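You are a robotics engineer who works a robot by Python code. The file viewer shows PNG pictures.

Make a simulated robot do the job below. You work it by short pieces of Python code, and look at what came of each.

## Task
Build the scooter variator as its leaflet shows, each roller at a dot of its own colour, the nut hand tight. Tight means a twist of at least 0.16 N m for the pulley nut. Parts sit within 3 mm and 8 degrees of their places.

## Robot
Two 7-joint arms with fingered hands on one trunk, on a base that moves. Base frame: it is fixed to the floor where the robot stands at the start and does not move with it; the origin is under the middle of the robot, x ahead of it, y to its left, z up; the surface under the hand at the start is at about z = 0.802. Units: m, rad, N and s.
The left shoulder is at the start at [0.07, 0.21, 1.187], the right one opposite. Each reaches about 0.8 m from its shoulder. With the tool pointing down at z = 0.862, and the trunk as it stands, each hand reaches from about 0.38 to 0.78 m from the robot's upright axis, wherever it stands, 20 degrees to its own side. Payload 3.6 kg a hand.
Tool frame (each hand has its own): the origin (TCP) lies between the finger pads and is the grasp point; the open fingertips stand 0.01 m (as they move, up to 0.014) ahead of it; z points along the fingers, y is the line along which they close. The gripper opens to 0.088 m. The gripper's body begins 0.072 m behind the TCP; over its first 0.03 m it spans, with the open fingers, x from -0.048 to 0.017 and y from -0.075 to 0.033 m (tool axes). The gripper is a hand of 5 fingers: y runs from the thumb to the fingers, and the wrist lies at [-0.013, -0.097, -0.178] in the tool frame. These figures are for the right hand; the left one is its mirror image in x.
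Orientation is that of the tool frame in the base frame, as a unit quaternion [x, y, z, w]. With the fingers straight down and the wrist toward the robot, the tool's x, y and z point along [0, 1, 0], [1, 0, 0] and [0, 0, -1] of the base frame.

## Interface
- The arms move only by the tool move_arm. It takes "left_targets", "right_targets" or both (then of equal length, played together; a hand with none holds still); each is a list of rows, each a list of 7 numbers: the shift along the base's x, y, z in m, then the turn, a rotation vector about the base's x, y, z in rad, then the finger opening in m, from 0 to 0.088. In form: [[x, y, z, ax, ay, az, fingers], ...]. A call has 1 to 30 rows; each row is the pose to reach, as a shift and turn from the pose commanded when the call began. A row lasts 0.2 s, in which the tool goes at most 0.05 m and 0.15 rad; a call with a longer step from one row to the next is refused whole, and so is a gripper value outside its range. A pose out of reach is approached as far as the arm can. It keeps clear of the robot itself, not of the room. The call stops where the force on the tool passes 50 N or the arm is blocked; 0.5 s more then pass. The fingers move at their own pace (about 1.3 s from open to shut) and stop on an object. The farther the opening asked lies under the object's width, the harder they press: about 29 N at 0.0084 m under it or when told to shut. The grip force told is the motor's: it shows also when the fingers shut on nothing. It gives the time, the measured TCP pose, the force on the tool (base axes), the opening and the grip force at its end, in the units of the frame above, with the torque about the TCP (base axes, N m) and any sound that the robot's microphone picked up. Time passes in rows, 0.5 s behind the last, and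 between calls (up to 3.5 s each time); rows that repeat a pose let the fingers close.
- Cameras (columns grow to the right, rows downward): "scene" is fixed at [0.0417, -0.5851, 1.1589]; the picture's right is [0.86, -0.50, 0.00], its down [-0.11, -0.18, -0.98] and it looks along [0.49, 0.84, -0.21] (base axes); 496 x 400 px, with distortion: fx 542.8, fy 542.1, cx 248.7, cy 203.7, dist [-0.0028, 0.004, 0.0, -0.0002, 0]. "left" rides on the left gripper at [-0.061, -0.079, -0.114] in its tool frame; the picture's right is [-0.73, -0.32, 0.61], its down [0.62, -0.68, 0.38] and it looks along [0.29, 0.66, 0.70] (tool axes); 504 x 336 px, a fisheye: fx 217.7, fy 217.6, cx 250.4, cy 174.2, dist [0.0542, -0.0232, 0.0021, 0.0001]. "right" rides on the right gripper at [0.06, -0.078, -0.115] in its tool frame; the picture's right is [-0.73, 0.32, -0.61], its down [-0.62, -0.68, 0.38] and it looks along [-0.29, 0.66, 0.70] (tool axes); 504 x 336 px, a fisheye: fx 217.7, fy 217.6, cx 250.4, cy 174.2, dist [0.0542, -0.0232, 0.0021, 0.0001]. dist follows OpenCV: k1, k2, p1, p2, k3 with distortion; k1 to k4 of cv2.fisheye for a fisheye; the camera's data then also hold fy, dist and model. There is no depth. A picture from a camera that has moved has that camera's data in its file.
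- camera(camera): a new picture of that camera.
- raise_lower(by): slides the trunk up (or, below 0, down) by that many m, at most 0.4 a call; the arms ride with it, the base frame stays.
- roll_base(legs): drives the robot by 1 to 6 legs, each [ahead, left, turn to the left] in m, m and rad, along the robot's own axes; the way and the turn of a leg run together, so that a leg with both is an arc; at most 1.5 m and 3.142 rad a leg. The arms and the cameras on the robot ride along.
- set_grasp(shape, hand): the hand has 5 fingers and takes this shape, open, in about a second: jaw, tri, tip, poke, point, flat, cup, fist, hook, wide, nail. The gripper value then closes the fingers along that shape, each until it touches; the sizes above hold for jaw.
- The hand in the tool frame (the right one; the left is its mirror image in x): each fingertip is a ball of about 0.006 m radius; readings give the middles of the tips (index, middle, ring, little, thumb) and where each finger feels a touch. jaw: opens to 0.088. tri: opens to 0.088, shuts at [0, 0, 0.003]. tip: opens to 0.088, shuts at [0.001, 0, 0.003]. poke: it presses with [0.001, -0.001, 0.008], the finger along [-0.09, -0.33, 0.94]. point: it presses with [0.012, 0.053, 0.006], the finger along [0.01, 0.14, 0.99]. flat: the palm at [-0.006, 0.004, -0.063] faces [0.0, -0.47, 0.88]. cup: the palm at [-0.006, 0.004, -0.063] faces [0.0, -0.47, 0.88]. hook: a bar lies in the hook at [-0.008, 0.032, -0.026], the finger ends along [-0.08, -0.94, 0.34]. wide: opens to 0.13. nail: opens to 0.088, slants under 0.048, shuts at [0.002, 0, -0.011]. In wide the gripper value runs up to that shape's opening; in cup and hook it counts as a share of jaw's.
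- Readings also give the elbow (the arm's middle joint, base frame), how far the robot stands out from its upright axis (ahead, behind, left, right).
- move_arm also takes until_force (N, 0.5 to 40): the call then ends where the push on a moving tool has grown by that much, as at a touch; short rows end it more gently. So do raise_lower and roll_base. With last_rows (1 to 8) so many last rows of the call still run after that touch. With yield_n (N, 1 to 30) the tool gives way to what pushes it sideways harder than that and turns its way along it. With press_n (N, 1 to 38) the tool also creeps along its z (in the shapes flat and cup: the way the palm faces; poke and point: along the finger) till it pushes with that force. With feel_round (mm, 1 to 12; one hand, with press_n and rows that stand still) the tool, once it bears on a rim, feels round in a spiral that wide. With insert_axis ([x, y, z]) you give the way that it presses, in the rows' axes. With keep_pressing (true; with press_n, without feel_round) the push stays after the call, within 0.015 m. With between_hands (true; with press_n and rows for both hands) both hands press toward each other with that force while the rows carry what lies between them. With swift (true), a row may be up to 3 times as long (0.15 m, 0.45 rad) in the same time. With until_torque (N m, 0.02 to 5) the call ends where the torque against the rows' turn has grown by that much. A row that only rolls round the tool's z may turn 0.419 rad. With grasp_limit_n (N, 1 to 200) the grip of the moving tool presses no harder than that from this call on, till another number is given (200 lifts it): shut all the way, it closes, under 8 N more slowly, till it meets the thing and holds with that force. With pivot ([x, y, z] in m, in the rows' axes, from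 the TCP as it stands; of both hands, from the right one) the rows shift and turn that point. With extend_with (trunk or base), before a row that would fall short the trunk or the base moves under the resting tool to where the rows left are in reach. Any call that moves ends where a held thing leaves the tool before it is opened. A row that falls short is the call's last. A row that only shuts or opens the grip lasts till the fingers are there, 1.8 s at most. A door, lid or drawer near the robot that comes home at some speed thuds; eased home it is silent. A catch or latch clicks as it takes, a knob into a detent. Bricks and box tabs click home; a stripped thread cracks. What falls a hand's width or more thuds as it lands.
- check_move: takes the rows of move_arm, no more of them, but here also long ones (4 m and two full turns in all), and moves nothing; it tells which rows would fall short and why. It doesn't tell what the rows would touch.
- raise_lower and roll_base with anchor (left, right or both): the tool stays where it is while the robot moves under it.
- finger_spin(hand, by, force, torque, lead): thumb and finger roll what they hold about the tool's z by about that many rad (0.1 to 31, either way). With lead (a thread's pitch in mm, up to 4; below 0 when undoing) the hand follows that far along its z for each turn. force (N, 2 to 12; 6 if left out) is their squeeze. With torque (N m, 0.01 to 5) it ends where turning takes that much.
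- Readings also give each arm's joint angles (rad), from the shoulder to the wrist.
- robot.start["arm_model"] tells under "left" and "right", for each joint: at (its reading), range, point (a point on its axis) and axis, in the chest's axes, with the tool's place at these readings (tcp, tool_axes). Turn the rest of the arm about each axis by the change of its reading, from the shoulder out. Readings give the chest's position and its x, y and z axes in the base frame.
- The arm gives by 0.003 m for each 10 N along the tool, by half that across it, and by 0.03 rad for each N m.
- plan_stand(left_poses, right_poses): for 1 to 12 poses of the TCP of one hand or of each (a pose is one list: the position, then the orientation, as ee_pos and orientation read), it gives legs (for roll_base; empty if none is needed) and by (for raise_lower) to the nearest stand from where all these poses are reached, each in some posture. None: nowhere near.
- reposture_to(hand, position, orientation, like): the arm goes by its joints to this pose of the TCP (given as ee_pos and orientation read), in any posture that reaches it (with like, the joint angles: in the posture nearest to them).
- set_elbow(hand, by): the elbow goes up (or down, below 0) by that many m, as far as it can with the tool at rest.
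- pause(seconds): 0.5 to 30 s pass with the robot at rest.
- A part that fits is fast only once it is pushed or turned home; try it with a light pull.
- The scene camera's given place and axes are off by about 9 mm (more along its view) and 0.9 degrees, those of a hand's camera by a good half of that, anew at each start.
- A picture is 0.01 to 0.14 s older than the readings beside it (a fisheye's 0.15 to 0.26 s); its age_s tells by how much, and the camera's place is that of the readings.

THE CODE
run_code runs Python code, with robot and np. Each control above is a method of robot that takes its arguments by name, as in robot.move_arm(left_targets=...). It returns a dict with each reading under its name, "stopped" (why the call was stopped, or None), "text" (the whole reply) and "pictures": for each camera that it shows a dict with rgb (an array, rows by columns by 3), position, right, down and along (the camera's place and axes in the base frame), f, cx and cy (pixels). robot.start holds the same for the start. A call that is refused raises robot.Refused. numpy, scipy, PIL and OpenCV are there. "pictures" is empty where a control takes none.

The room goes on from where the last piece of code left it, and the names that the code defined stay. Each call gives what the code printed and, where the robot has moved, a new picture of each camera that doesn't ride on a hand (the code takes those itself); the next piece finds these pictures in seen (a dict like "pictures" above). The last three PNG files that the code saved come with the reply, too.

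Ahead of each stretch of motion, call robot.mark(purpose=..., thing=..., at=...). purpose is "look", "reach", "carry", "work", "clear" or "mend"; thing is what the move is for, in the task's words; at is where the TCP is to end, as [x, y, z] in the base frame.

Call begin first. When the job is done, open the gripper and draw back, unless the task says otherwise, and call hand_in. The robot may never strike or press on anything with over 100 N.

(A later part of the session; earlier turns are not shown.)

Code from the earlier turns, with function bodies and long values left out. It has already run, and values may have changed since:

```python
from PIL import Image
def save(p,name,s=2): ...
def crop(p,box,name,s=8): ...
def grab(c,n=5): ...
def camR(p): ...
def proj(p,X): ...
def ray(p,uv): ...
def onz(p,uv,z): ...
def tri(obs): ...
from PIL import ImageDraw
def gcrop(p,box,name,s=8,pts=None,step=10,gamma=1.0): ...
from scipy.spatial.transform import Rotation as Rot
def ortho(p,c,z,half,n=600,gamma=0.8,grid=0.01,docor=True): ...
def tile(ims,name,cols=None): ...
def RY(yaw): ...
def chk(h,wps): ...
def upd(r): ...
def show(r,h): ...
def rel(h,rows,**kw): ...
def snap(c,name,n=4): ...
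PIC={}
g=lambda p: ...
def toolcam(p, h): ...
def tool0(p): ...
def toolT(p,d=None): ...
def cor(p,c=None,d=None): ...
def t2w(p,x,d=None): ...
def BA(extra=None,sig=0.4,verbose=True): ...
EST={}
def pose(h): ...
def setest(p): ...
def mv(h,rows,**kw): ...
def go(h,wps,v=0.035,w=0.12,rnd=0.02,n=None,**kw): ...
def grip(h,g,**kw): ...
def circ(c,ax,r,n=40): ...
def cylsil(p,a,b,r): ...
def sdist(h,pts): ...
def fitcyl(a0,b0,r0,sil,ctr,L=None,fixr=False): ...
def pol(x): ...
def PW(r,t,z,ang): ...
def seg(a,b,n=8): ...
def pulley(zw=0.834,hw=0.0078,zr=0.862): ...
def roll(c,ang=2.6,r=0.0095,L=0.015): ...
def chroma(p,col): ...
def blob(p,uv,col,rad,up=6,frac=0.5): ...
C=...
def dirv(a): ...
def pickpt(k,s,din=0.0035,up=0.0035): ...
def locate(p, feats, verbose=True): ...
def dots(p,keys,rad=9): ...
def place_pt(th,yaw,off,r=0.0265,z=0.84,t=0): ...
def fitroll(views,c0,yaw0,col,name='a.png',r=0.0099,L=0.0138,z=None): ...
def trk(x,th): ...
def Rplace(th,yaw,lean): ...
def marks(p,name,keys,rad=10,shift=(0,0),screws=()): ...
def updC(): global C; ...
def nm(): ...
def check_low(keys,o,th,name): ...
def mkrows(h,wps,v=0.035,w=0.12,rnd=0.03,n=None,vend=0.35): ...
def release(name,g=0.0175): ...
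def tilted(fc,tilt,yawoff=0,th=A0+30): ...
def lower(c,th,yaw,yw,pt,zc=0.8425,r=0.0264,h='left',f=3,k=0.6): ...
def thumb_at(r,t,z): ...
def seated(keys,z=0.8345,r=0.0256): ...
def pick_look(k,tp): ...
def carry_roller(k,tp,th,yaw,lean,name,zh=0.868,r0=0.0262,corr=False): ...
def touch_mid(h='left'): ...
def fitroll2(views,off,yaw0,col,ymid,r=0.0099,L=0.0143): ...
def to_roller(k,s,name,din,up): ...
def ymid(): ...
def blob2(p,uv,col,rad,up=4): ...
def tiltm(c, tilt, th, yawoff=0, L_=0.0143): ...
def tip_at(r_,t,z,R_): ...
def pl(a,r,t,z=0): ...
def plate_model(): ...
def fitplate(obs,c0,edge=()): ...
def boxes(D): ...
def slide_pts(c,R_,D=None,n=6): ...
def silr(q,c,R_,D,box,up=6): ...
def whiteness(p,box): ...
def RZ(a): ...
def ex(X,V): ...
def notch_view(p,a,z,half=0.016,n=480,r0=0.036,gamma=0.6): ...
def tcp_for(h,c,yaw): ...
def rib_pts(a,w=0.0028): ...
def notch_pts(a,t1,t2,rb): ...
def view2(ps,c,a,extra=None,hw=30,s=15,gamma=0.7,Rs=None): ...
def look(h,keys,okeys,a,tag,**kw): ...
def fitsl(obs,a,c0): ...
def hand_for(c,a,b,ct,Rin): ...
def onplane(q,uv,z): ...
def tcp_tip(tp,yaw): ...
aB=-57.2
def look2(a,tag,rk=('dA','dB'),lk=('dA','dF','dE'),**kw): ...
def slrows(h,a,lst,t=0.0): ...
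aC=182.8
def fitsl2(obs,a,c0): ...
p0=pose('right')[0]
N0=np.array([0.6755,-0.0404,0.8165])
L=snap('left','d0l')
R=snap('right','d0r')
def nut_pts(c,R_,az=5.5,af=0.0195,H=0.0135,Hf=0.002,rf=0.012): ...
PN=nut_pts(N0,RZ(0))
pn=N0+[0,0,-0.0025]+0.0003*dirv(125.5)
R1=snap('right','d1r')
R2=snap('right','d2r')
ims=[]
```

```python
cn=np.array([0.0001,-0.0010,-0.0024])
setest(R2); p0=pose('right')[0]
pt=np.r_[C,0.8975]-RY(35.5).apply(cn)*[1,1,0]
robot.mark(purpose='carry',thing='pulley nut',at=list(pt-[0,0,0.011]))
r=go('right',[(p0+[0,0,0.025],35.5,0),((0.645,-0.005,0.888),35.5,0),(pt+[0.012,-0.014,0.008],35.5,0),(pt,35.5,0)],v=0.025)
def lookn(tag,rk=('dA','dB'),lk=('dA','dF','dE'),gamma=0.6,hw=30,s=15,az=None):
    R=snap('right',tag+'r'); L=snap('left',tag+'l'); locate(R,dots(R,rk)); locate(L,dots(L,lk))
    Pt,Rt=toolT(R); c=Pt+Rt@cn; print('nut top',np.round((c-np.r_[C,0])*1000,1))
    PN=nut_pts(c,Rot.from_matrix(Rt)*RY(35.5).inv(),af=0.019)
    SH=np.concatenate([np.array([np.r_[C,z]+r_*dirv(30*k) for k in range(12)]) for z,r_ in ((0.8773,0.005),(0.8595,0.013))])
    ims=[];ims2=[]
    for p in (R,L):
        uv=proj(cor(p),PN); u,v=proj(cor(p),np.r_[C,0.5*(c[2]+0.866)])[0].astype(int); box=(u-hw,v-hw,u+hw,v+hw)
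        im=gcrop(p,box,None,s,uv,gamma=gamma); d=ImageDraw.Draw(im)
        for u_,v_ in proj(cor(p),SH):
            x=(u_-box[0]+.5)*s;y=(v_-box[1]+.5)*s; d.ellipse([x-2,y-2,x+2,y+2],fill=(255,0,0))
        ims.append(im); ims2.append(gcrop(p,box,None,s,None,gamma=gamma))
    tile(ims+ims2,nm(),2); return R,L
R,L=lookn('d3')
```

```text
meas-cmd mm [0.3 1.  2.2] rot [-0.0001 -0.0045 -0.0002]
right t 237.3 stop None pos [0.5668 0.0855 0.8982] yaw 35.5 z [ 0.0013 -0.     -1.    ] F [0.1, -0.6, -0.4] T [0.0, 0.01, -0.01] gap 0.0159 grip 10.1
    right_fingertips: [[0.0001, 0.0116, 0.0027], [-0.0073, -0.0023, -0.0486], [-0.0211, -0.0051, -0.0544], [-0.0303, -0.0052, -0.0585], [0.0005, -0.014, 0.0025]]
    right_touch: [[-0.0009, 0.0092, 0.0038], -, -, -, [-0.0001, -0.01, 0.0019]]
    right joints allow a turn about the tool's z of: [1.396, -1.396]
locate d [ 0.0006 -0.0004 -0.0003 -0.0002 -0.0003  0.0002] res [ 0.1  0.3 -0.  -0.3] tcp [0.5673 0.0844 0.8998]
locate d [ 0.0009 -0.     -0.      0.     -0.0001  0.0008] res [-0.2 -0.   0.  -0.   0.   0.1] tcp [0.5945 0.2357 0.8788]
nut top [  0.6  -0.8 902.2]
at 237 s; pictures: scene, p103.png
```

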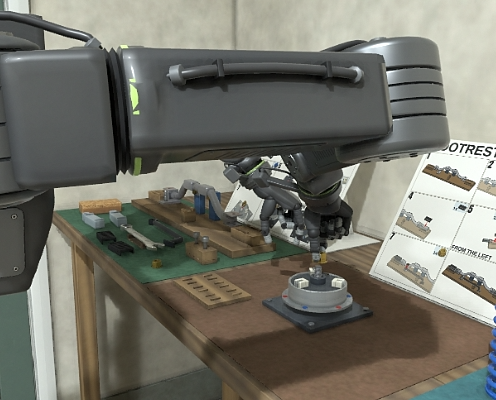

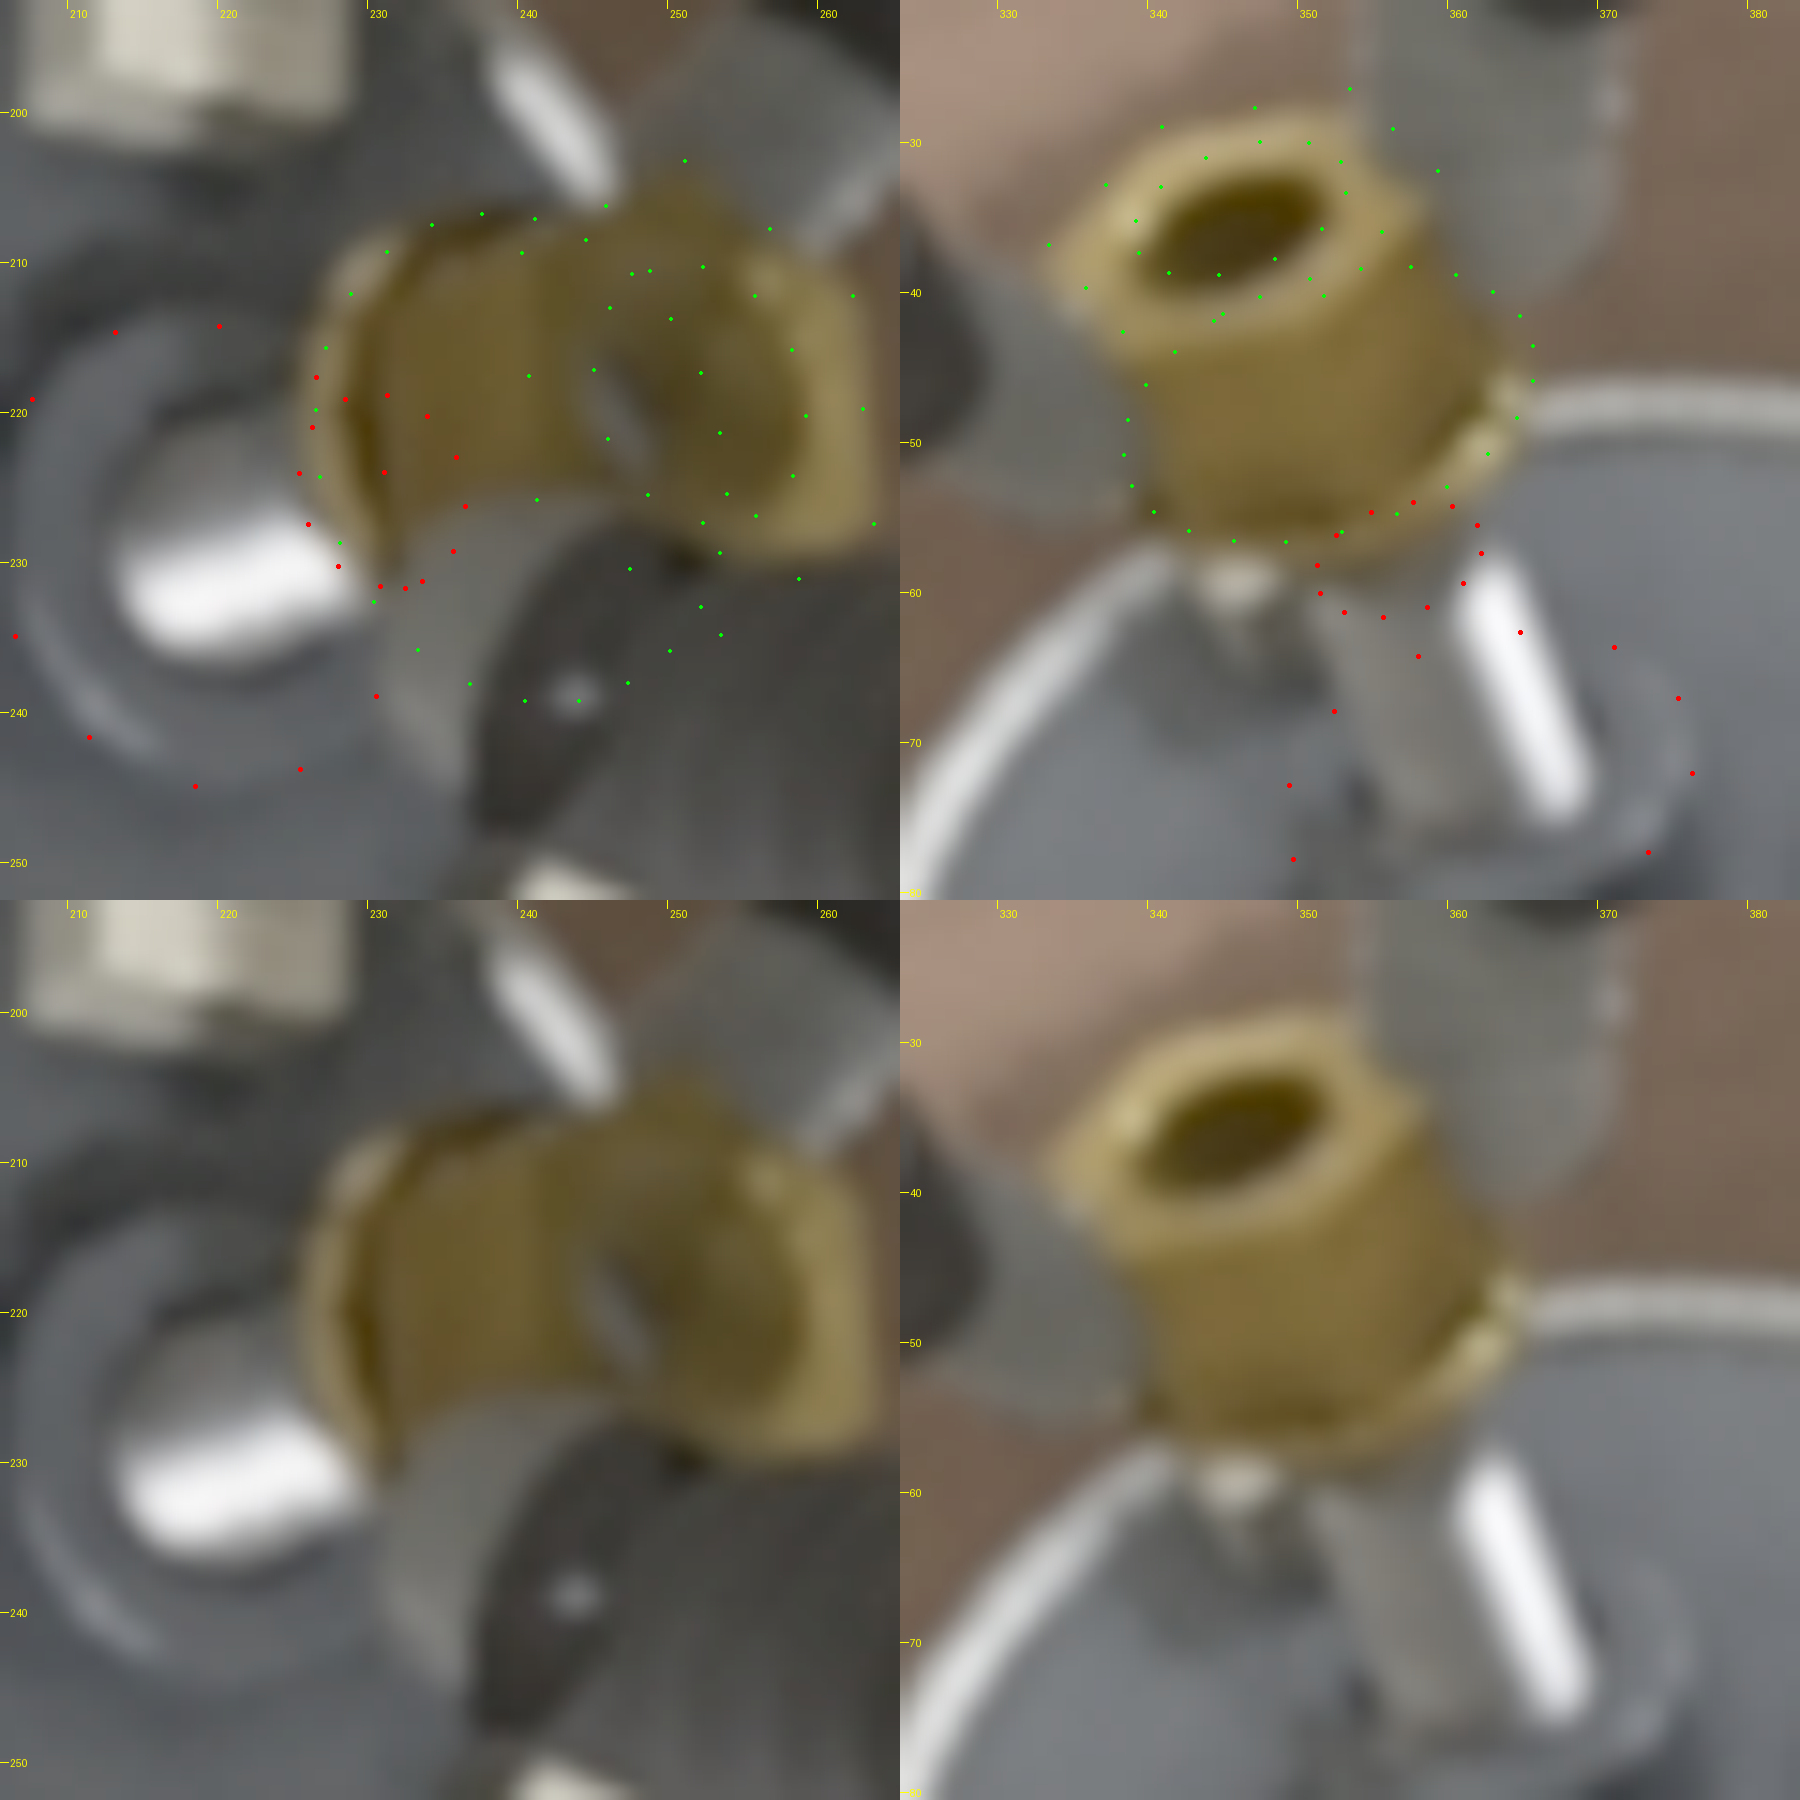

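```python
Xn,e=tri([(cor(R),(252.2,218.6)),(cor(L),(345.6,36.3))]); print(np.round((Xn-np.r_[C,0])*1000,1),e)
ims=[]
for k in ('d0l','c0r','a10l','a10r','b3r','LsA'):
    p=PIC[k]; SH=np.concatenate([np.array([np.r_[C,z]+r_*dirv(15*j) for j in range(24)]) for z,r_ in ((0.8773,0.005),(0.8595,0.006))])
    uv=proj(cor(p),SH); u,v=uv.mean(0).astype(int); ims.append(gcrop(p,(u-25,v-25,u+25,v+25),None,12,uv,gamma=0.7))
tile(ims,nm(),3)
```

```text
[  1.9  -0.8 900.4] [array([-0.2,  0.1]), array([-0.1, -0.1])]
at 237 s; pictures: p104.png
```

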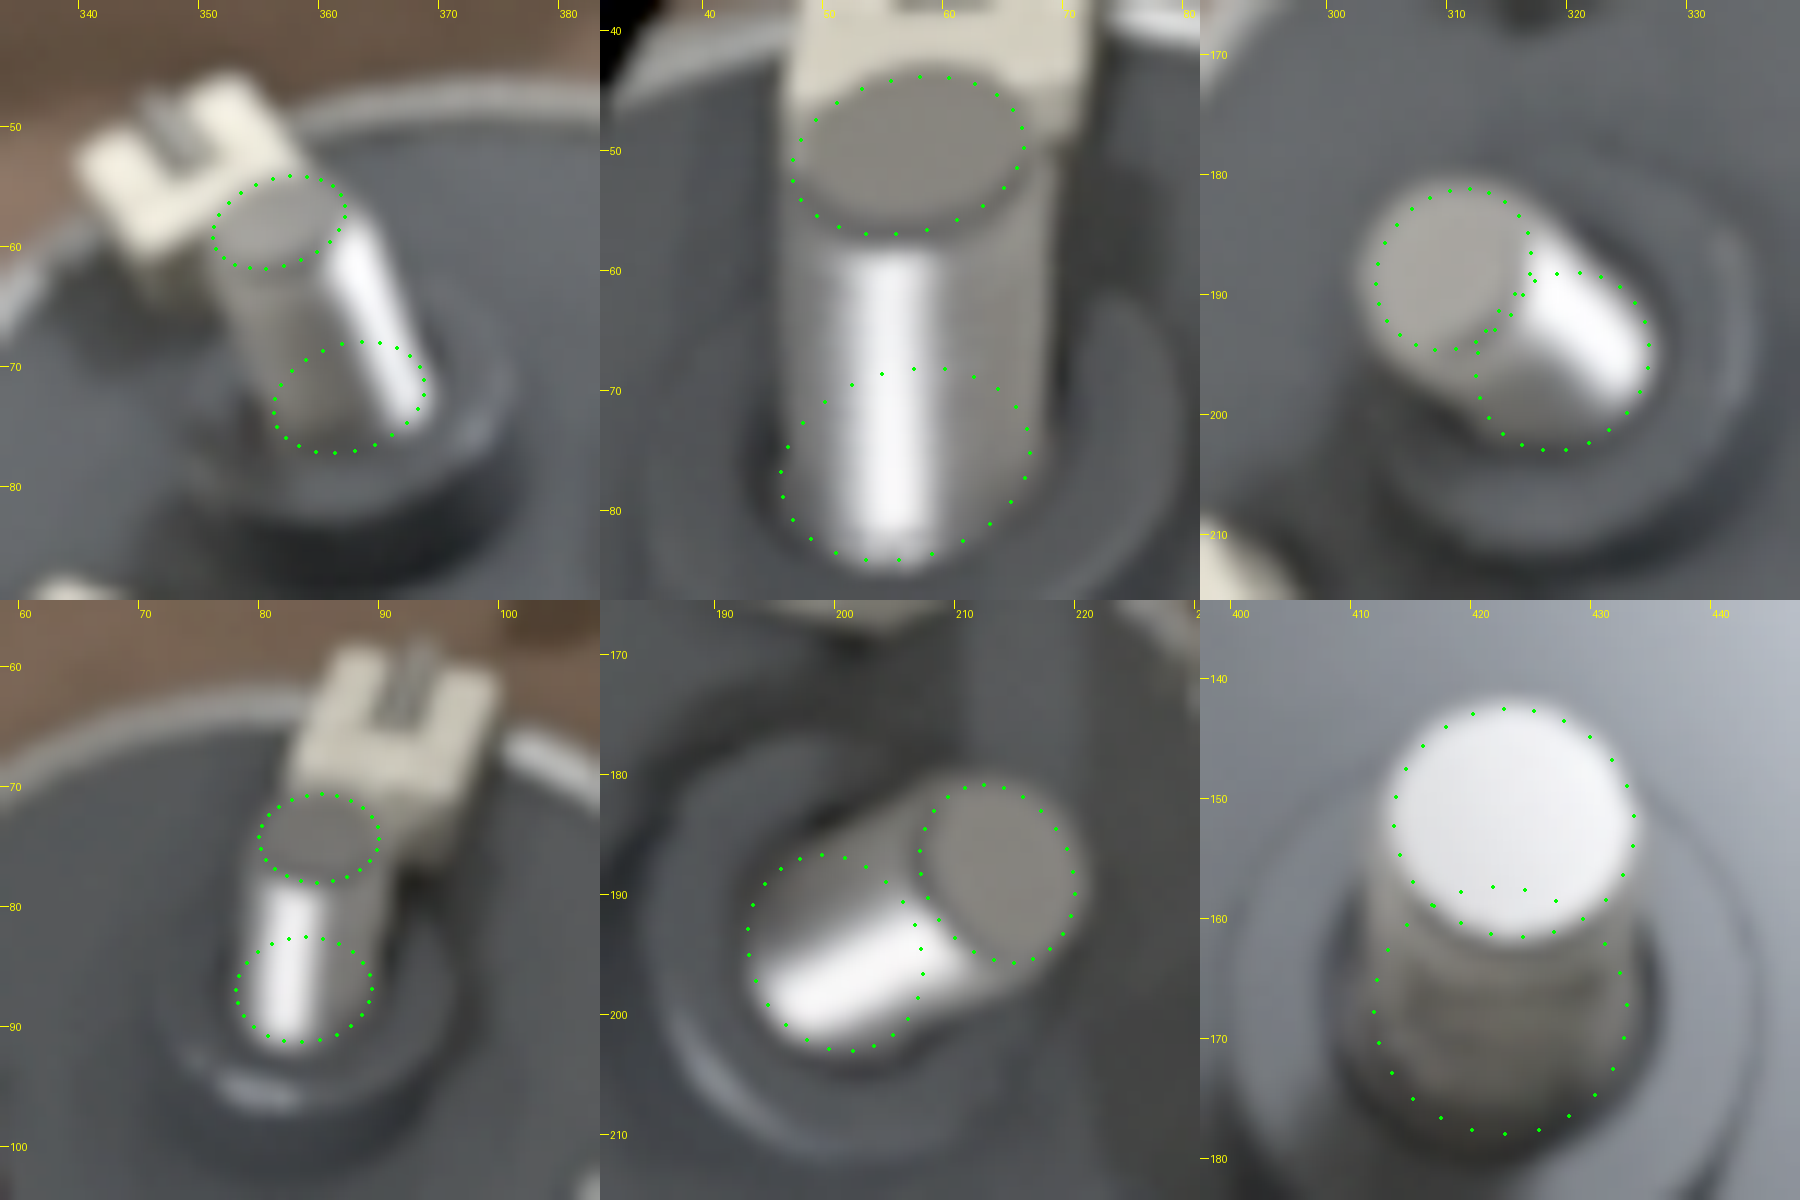

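```python
p0,R0_=pose('right')
d=np.array([-0.0015,0.0007,-0.0075])
r=mv('right',[np.r_[d*[0.7,0.7,0.4],0,0,0,0],np.r_[d*[1,1,0.8],0,0,0,0],np.r_[d*[1,1,0.99],0,0,0,0],np.r_[d,0,0,0,0]],until_force=3)
R,L=lookn('d4')
```

```text
right t 238.3 stop None pos [0.5657 0.0861 0.8906] yaw 35.5 z [ 0.0027  0.0009 -1.    ] F [-0.1, 0.6, -0.4] T [0.0, 0.0, 0.01] gap 0.0159 grip 9.7
    right_fingertips: [[0.0001, 0.0116, 0.0027], [-0.0073, -0.0023, -0.0486], [-0.0211, -0.0051, -0.0544], [-0.0303, -0.0052, -0.0585], [0.0005, -0.014, 0.0025]]
    right_touch: [[-0.0001, 0.0084, 0.0029], -, -, -, [-0.0003, -0.0089, 0.002]]
    right joints allow a turn about the tool's z of: [1.396, -1.396]
locate d [ 0.0005 -0.0005  0.0001 -0.0003 -0.0002  0.0004] res [-0.   0.1  0.1 -0.1] tcp [0.5661 0.0854 0.8913]
locate d [ 0.0008 -0.0002  0.0001 -0.0001 -0.0001  0.0009] res [-0.2 -0.1  0.1 -0.1 -0.   0.1] tcp [0.5944 0.2358 0.8788]
nut top [ -0.6   0.3 893.7]
at 238 s; pictures: scene, p105.png
```

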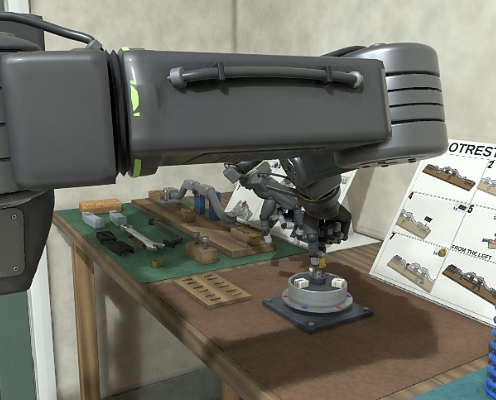

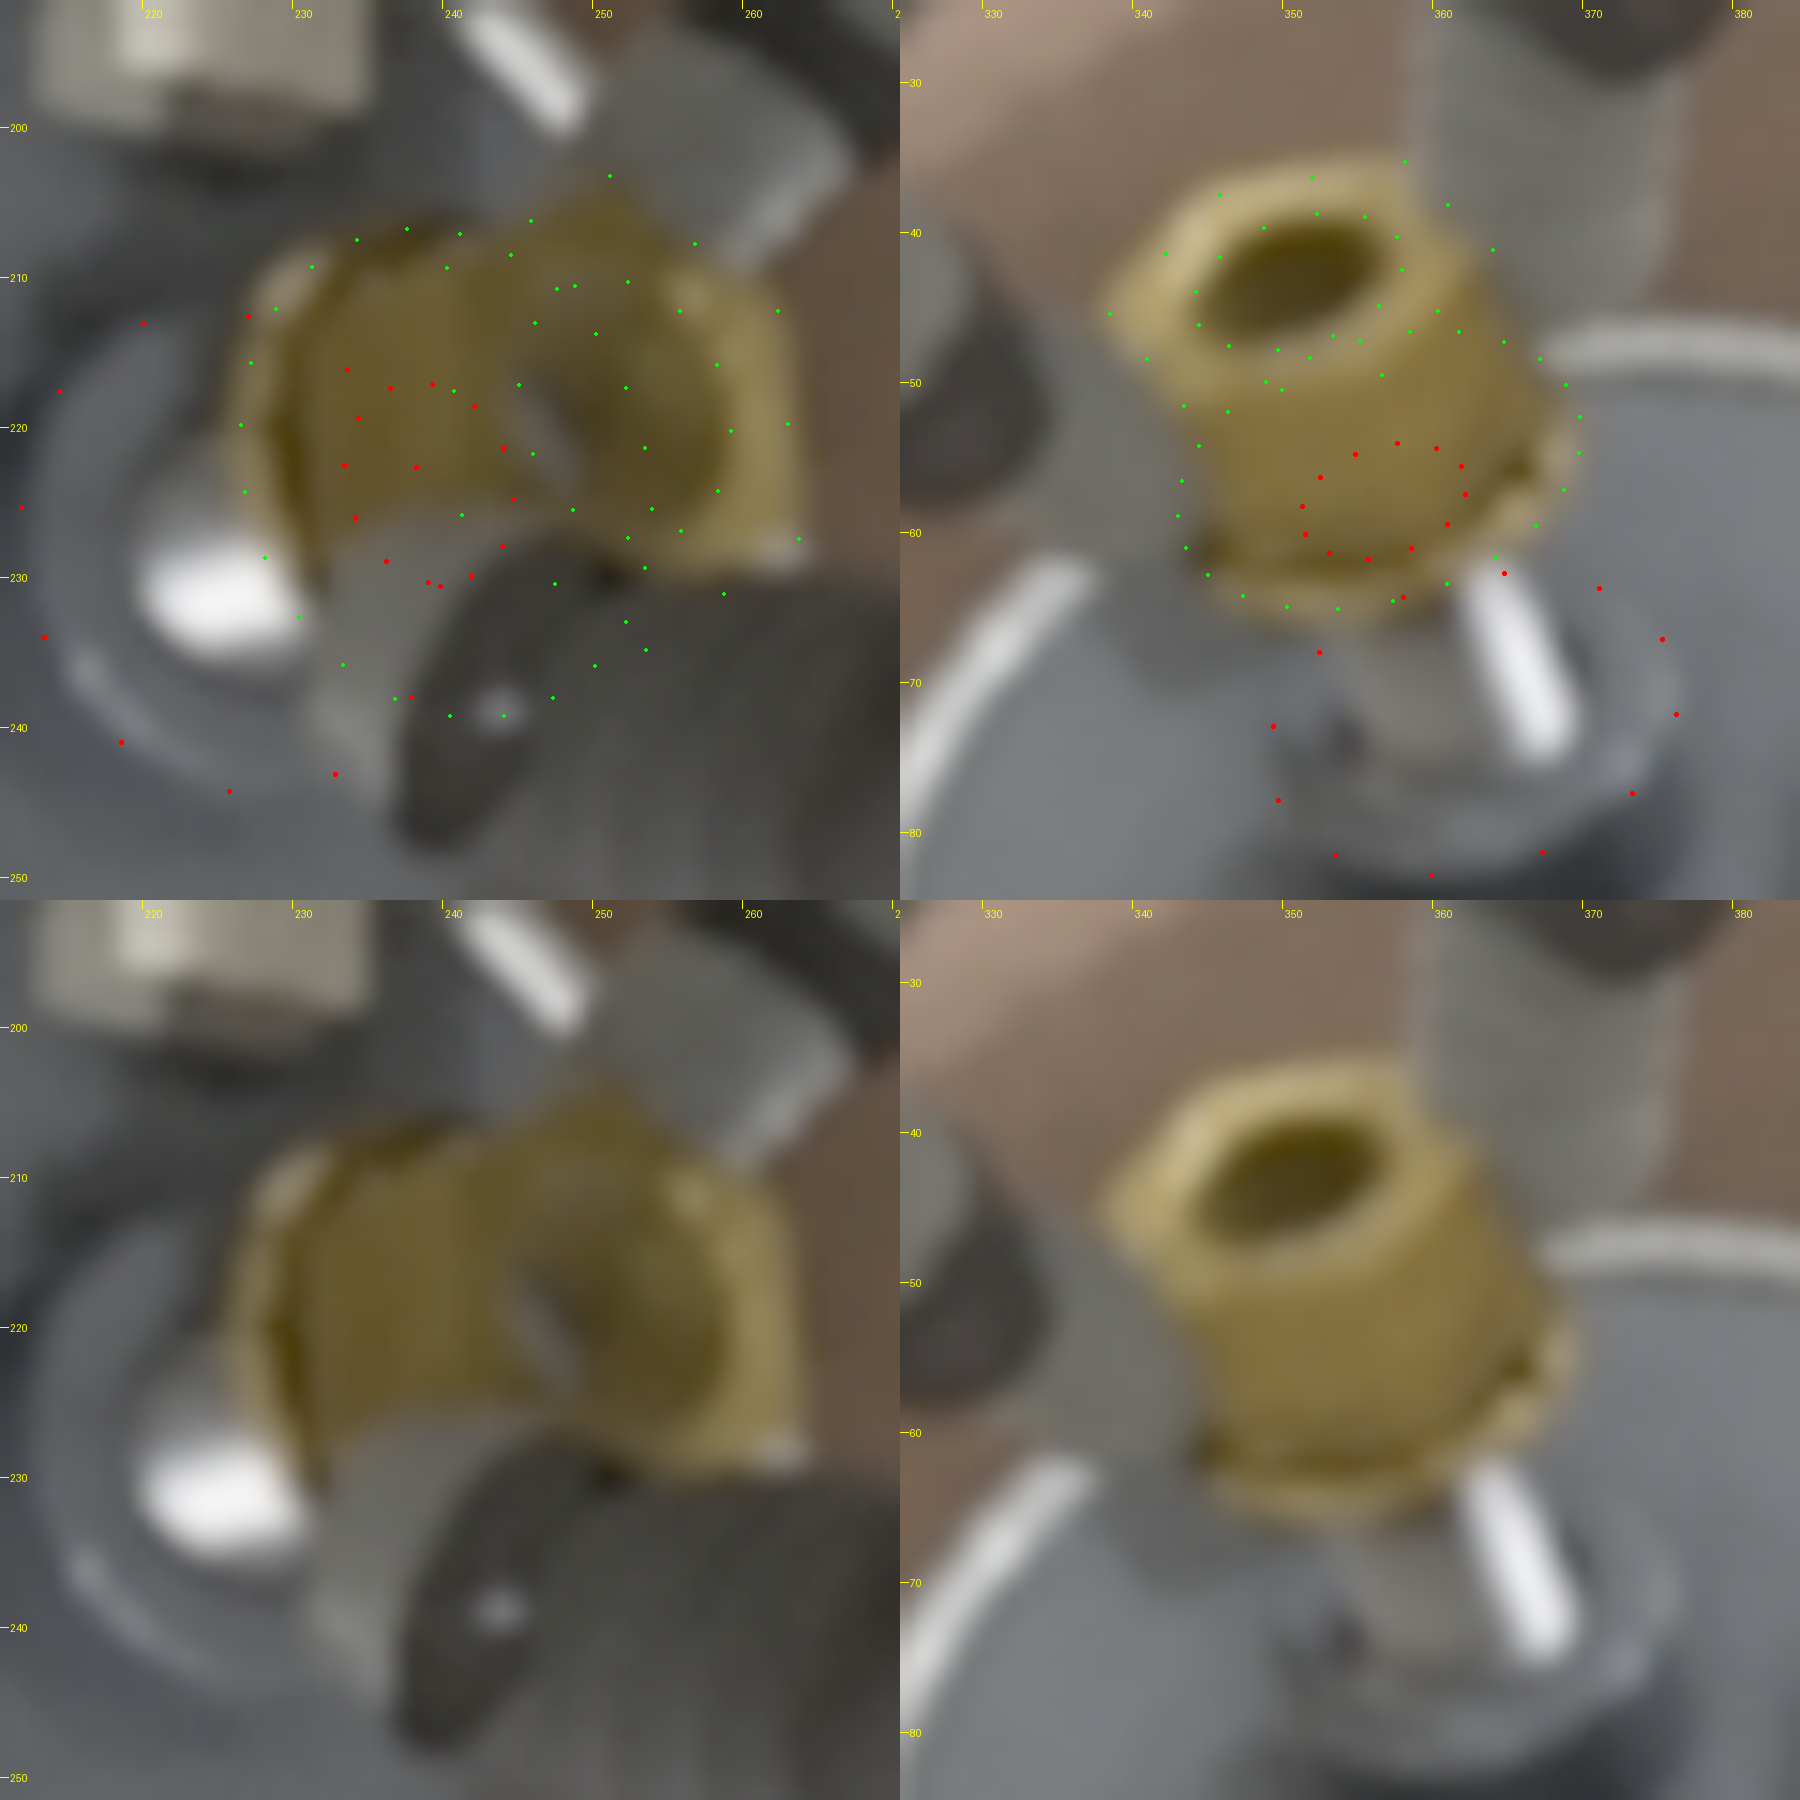

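```python
Xn,e=tri([(cor(R),(252.2,218.6)),(cor(L),(350.5,43.5))]); print(np.round((Xn-np.r_[C,0])*1000,1),e)
r=mv('right',[[0,0,-0.002*k,0,0,0,0] for k in range(1,11)],until_force=3)
R,L=lookn('d5')
```

```text
[ -0.2   0.3 893.4] [array([ 0.2, -0.1]), array([0.2, 0.1])]
right t 240.6 stop stopped in row 9 (right hand): the force on the tool changed by as much as was asked; the commanded pose now lies on the row's line, as far along as the tool got pos [0.5658 0.0863 0.8784] yaw 35.5 z [ 0.0045 -0.0001 -1.    ] F [1.7, -0.3, 0.2] T [0.04, 0.01, -0.04] gap 0.0161 grip 9.8
    right_fingertips: [[0.0001, 0.0116, 0.0027], [-0.0073, -0.0023, -0.0486], [-0.0211, -0.0051, -0.0544], [-0.0303, -0.0052, -0.0585], [0.0005, -0.014, 0.0025]]
    right_touch: [[0.0007, 0.01, 0.003], -, -, -, [-0.0002, -0.0099, 0.0019]]
    right joints allow a turn about the tool's z of: [1.396, -1.396]
    stopped in row 9 (right hand): the force on the tool changed by as much as was asked; the commanded pose now lies on the row's line, as far along as the tool got
locate d [ 0.0003 -0.0005 -0.0004 -0.0001 -0.0002  0.0001] res [ 0.1  0.2 -0.1 -0.2] tcp [0.5654 0.0854 0.8782]
locate d [ 0.0006 -0.0001  0.0001 -0.0001 -0.0001  0.0006] res [-0.1 -0.1  0.   0.   0.   0. ] tcp [0.5944 0.2355 0.8786]
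nut top [ -1.3   0.2 880.6]
at 241 s; pictures: scene, p106.png
```

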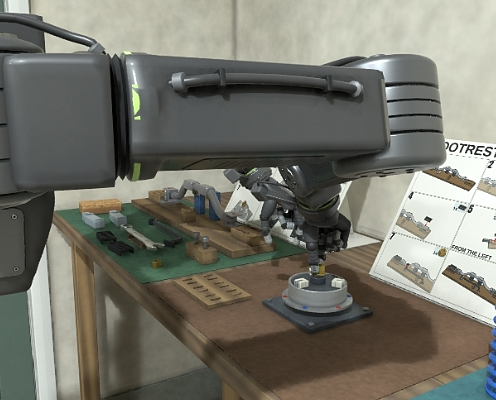

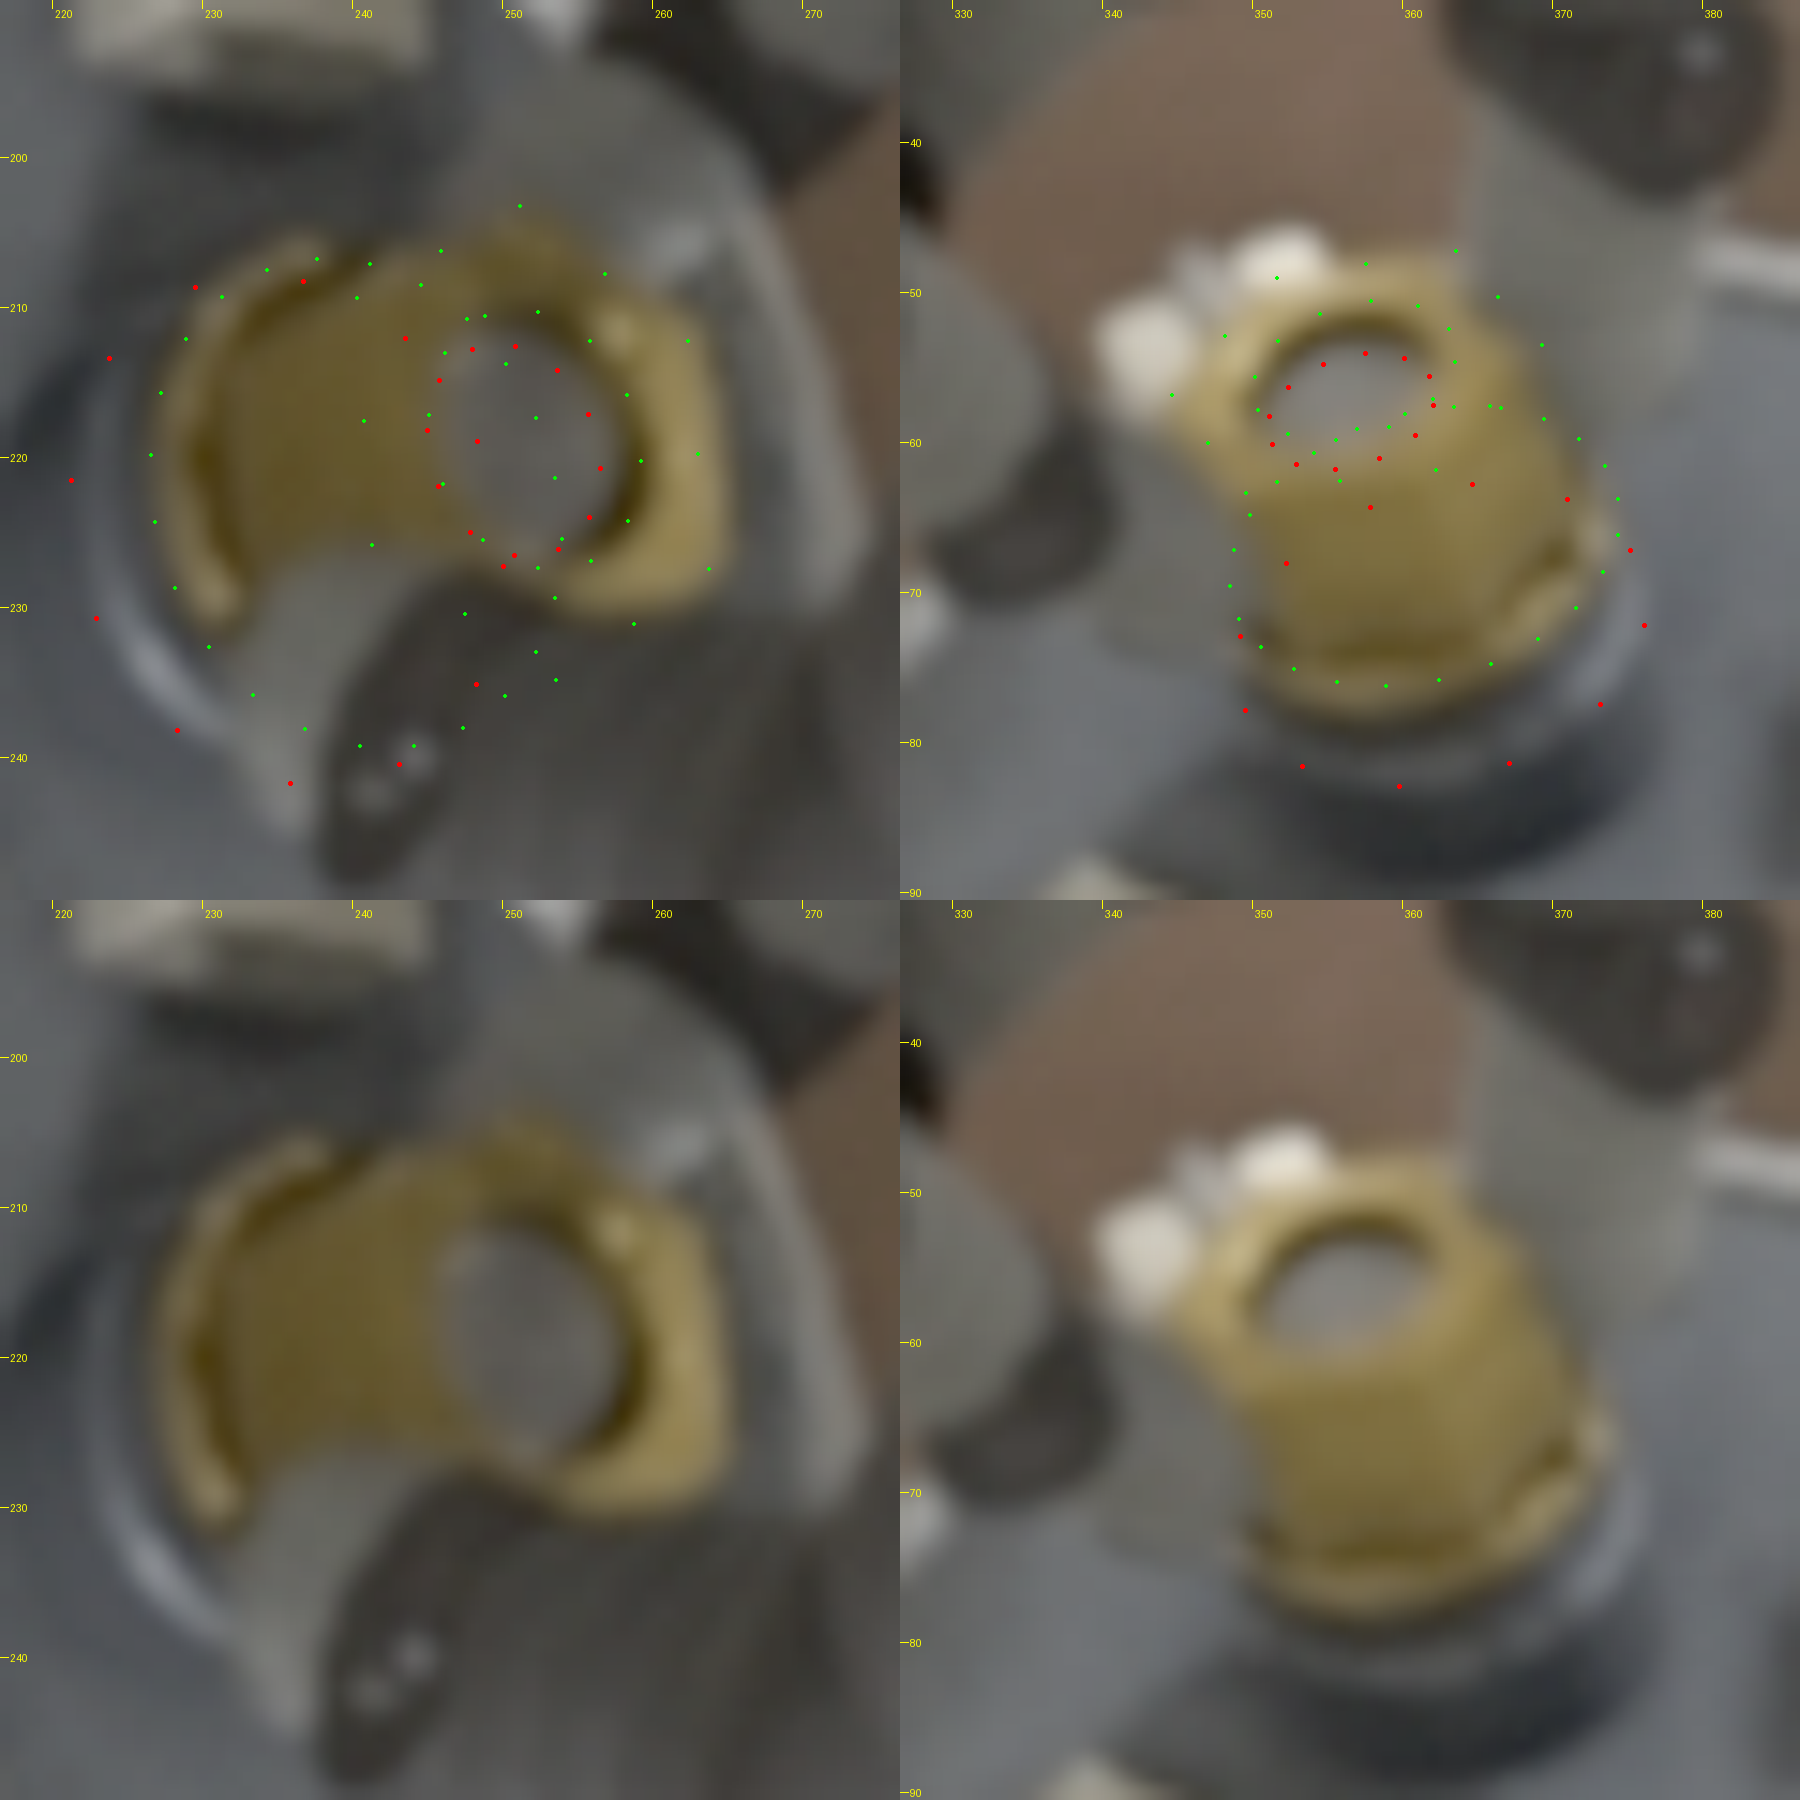

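```python
robot.mark(purpose='work',thing='pulley nut',at=[float(C[0]),float(C[1]),0.872])
r=mv('right',[[0.0005,-0.0003,-0.0006,0,0,0,0]])
r=upd(robot.finger_spin(hand='right',by=6.3,force=6,lead=1.5)); EST.pop('right',None); show(r,'right')
print([k for k in r.keys() if not k.startswith(('left','right'))])
R,L=lookn('d6')
```

```text
meas-cmd mm [-0.7  0.2  0.5] rot [0. 0. 0.]
right t 241.0 stop None pos [0.5661 0.0861 0.8779] yaw 35.5 z [ 0.0045 -0.0001 -1.    ] F [1.7, 0.7, 1.6] T [0.02, -0.03, -0.05] gap 0.0161 grip 9.8
    right_fingertips: [[-0.0002, 0.0128, 0.0019], [-0.0073, -0.0023, -0.0486], [-0.0211, -0.0051, -0.0544], [-0.0303, -0.0052, -0.0585], [0.0005, -0.014, 0.0025]]
    right_touch: [[0.0, 0.0094, 0.0027], -, -, -, [0.0006, -0.0095, 0.0023]]
    right joints allow a turn about the tool's z of: [1.396, -1.396]
right t 259.5 stop None pos [0.5641 0.0865 0.8752] yaw 35.6 z [-0.001  -0.0063 -1.    ] F [-0.4, -0.2, -0.2] T [0.0, 0.02, -0.01] gap 0.0248 grip 0.1
    right_fingertips: [[0.0056, 0.017, 0.0031], [-0.0067, -0.0028, -0.0423], [-0.0211, -0.0061, -0.0488], [-0.0306, -0.006, -0.0544], [-0.0051, -0.017, 0.0019]]
    fingers rolled: 6.336
    strokes: 9
['stopped', 'text', 'time', 'trunk travel left (down, up)', 'robot x, y, heading', 'stands out', 'chest position', 'chest axes', 'fingers rolled', 'strokes', 'pictures']
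locate d [ 0.0009 -0.0005 -0.0001 -0.0002 -0.0003  0.0002] res [ 0.1  0.2  0.  -0.1] tcp [0.5651 0.0851 0.8753]
locate d [ 0.0009 -0.0001  0.     -0.     -0.0001  0.0008] res [-0.2 -0.   0.  -0.1  0.   0.1] tcp [0.5945 0.2358 0.8788]
nut top [ -1.6  -0.  877.7]
at 260 s; pictures: scene, p107.png
```

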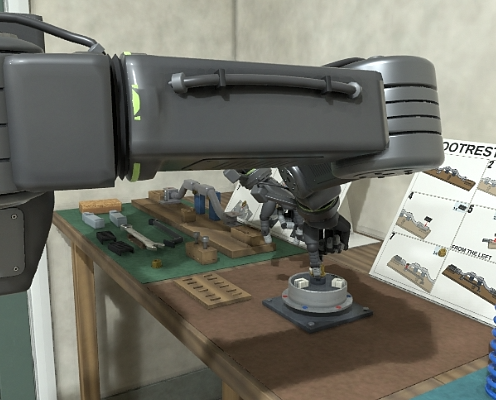

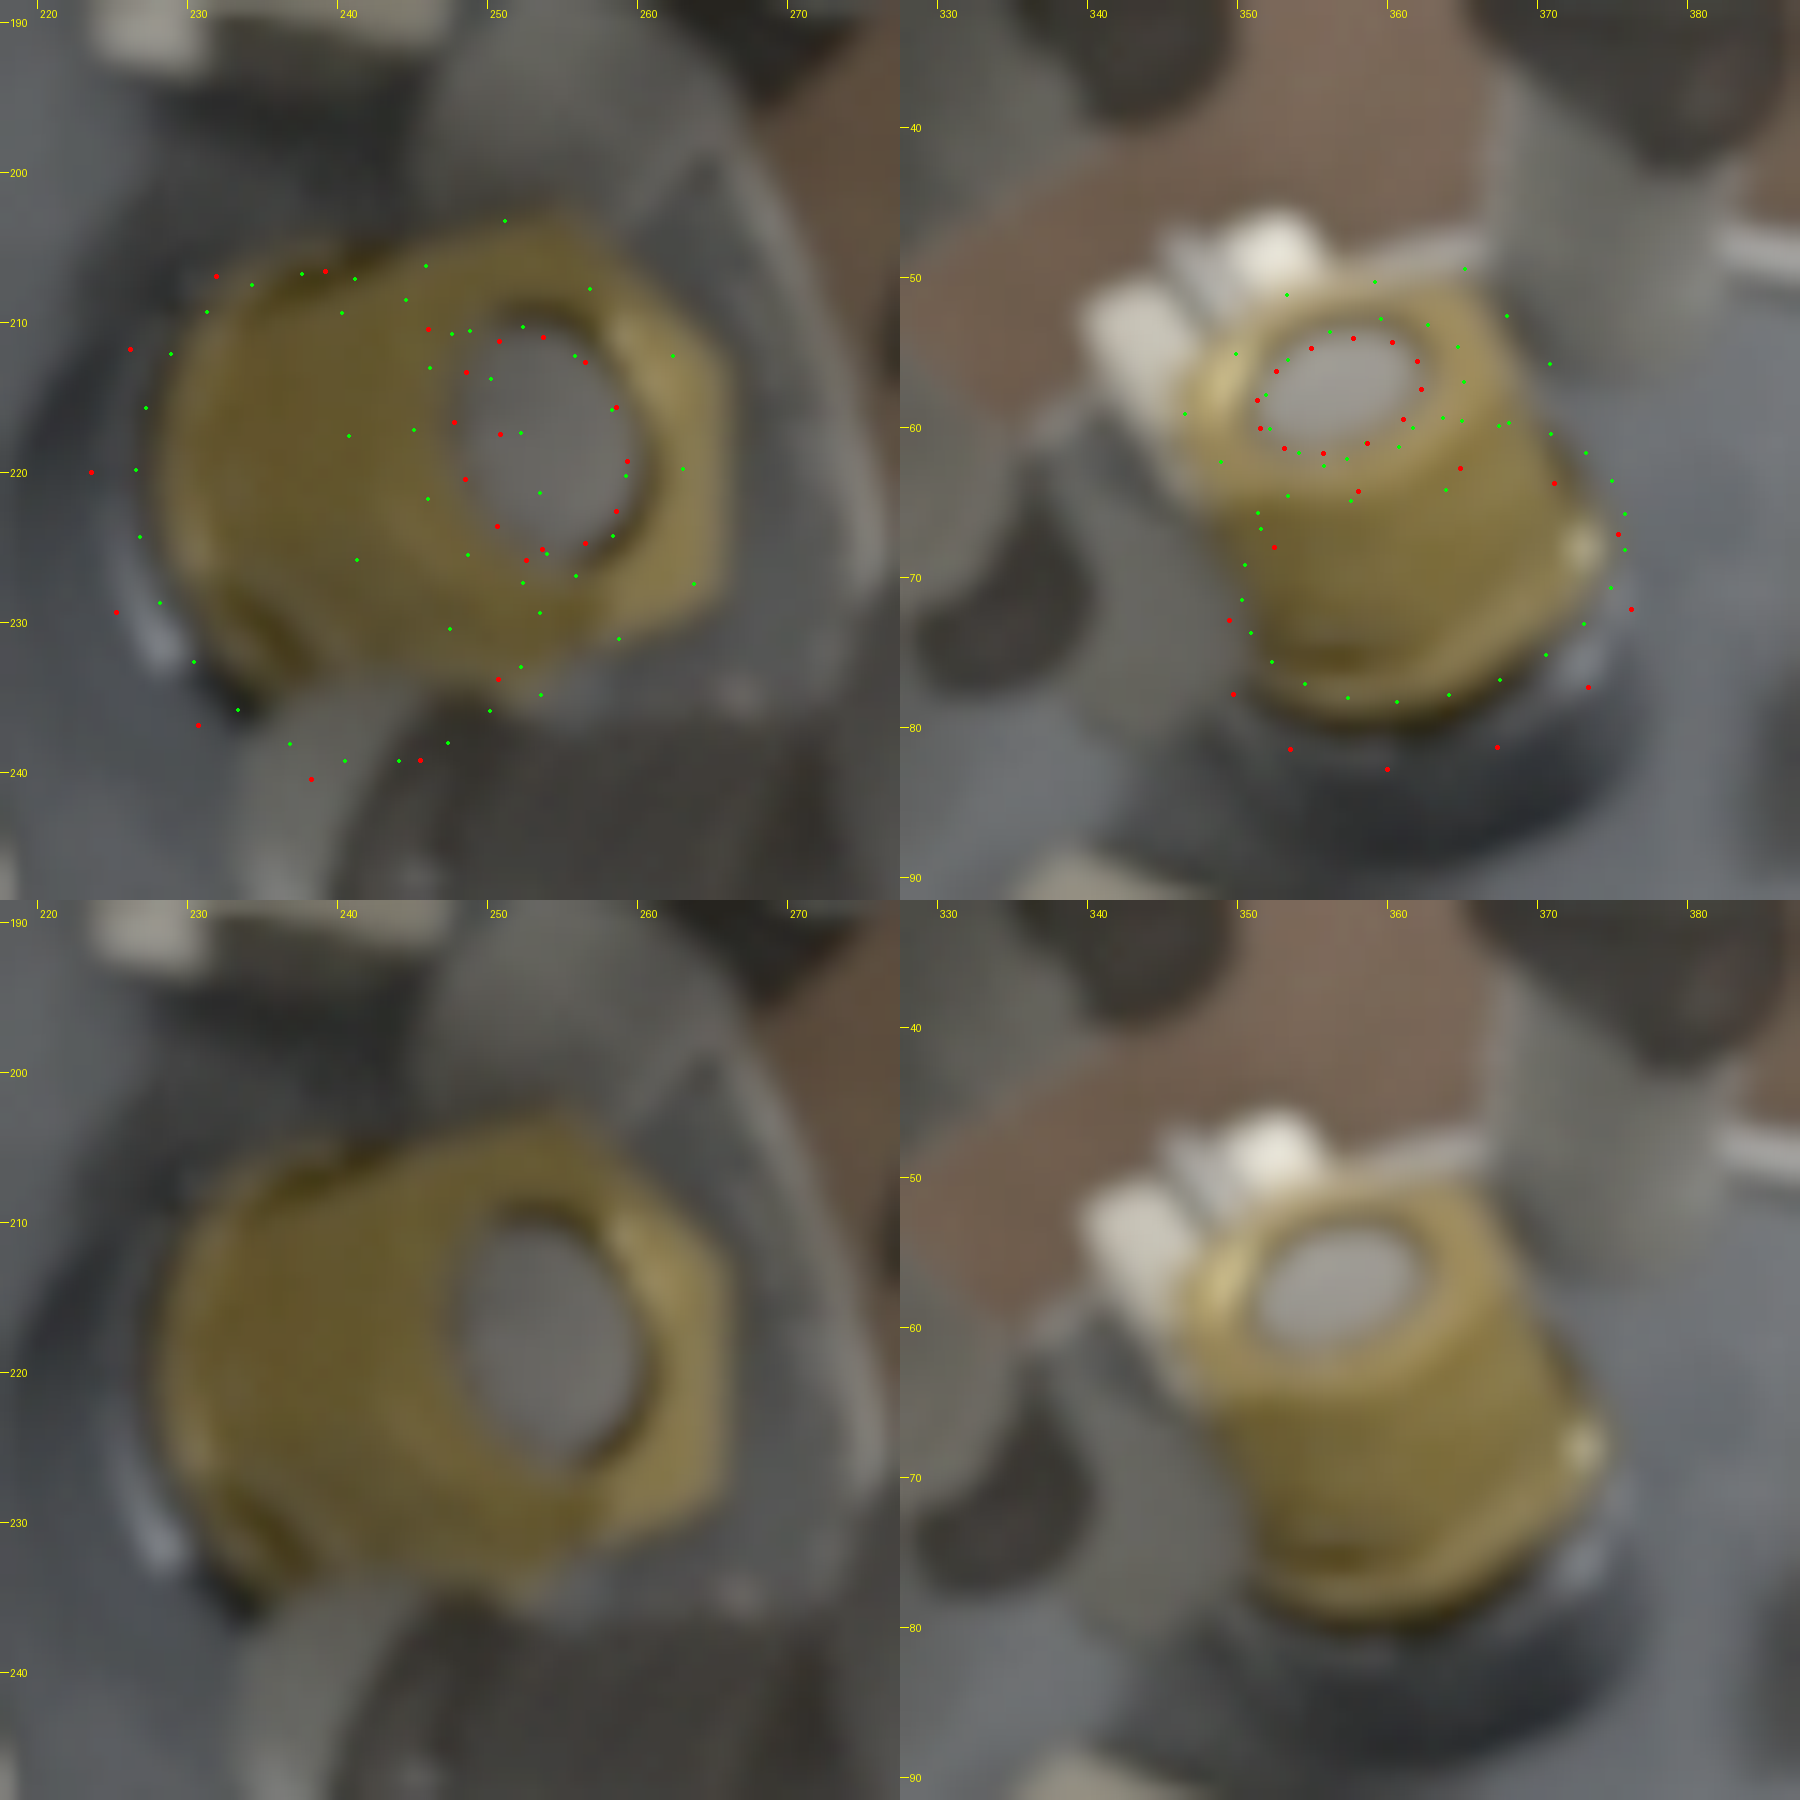

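```python
r=upd(robot.finger_spin(hand='right',by=24,force=6,lead=1.5,torque=0.25)); EST.pop('right',None); show(r,'right')
R,L=lookn('d7')
```

```text
right t 337.3 stop None pos [0.5696 0.0879 0.8711] yaw -27.2 z [-0.0137 -0.0083 -0.9999] F [-1.0, 0.4, 0.6] T [0.01, 0.0, 0.02] gap 0.0234 grip 0.0
    left_mean force: [-0.11, 0.19, -0.03]
    right_mean force: [-0.2, 0.02, 0.05]
    right_fingertips: [[0.0003, 0.0175, 0.0022], [-0.0065, -0.0037, -0.0421], [-0.0215, -0.0057, -0.0478], [-0.0298, -0.0067, -0.053], [-0.0007, -0.0188, 0.0023]]
    right_touch: [-, -, -, -, [-0.0005, -0.0136, 0.0023]]
    fingers rolled: 16.703
    strokes: 24
locate d [ 0.0008 -0.     -0.0012  0.0007 -0.0005  0.0014] res [ 0.6  0.7 -2.3 -5.4] tcp [0.5709 0.0878 0.8699]
locate d [ 0.0009 -0.0001  0.     -0.0001 -0.0001  0.001 ] res [-0.2 -0.1  0.1  0.  -0.   0.1] tcp [0.5944 0.2358 0.8789]
nut top [  4.2   3.7 872.3]
at 337 s; pictures: scene, p108.png
```

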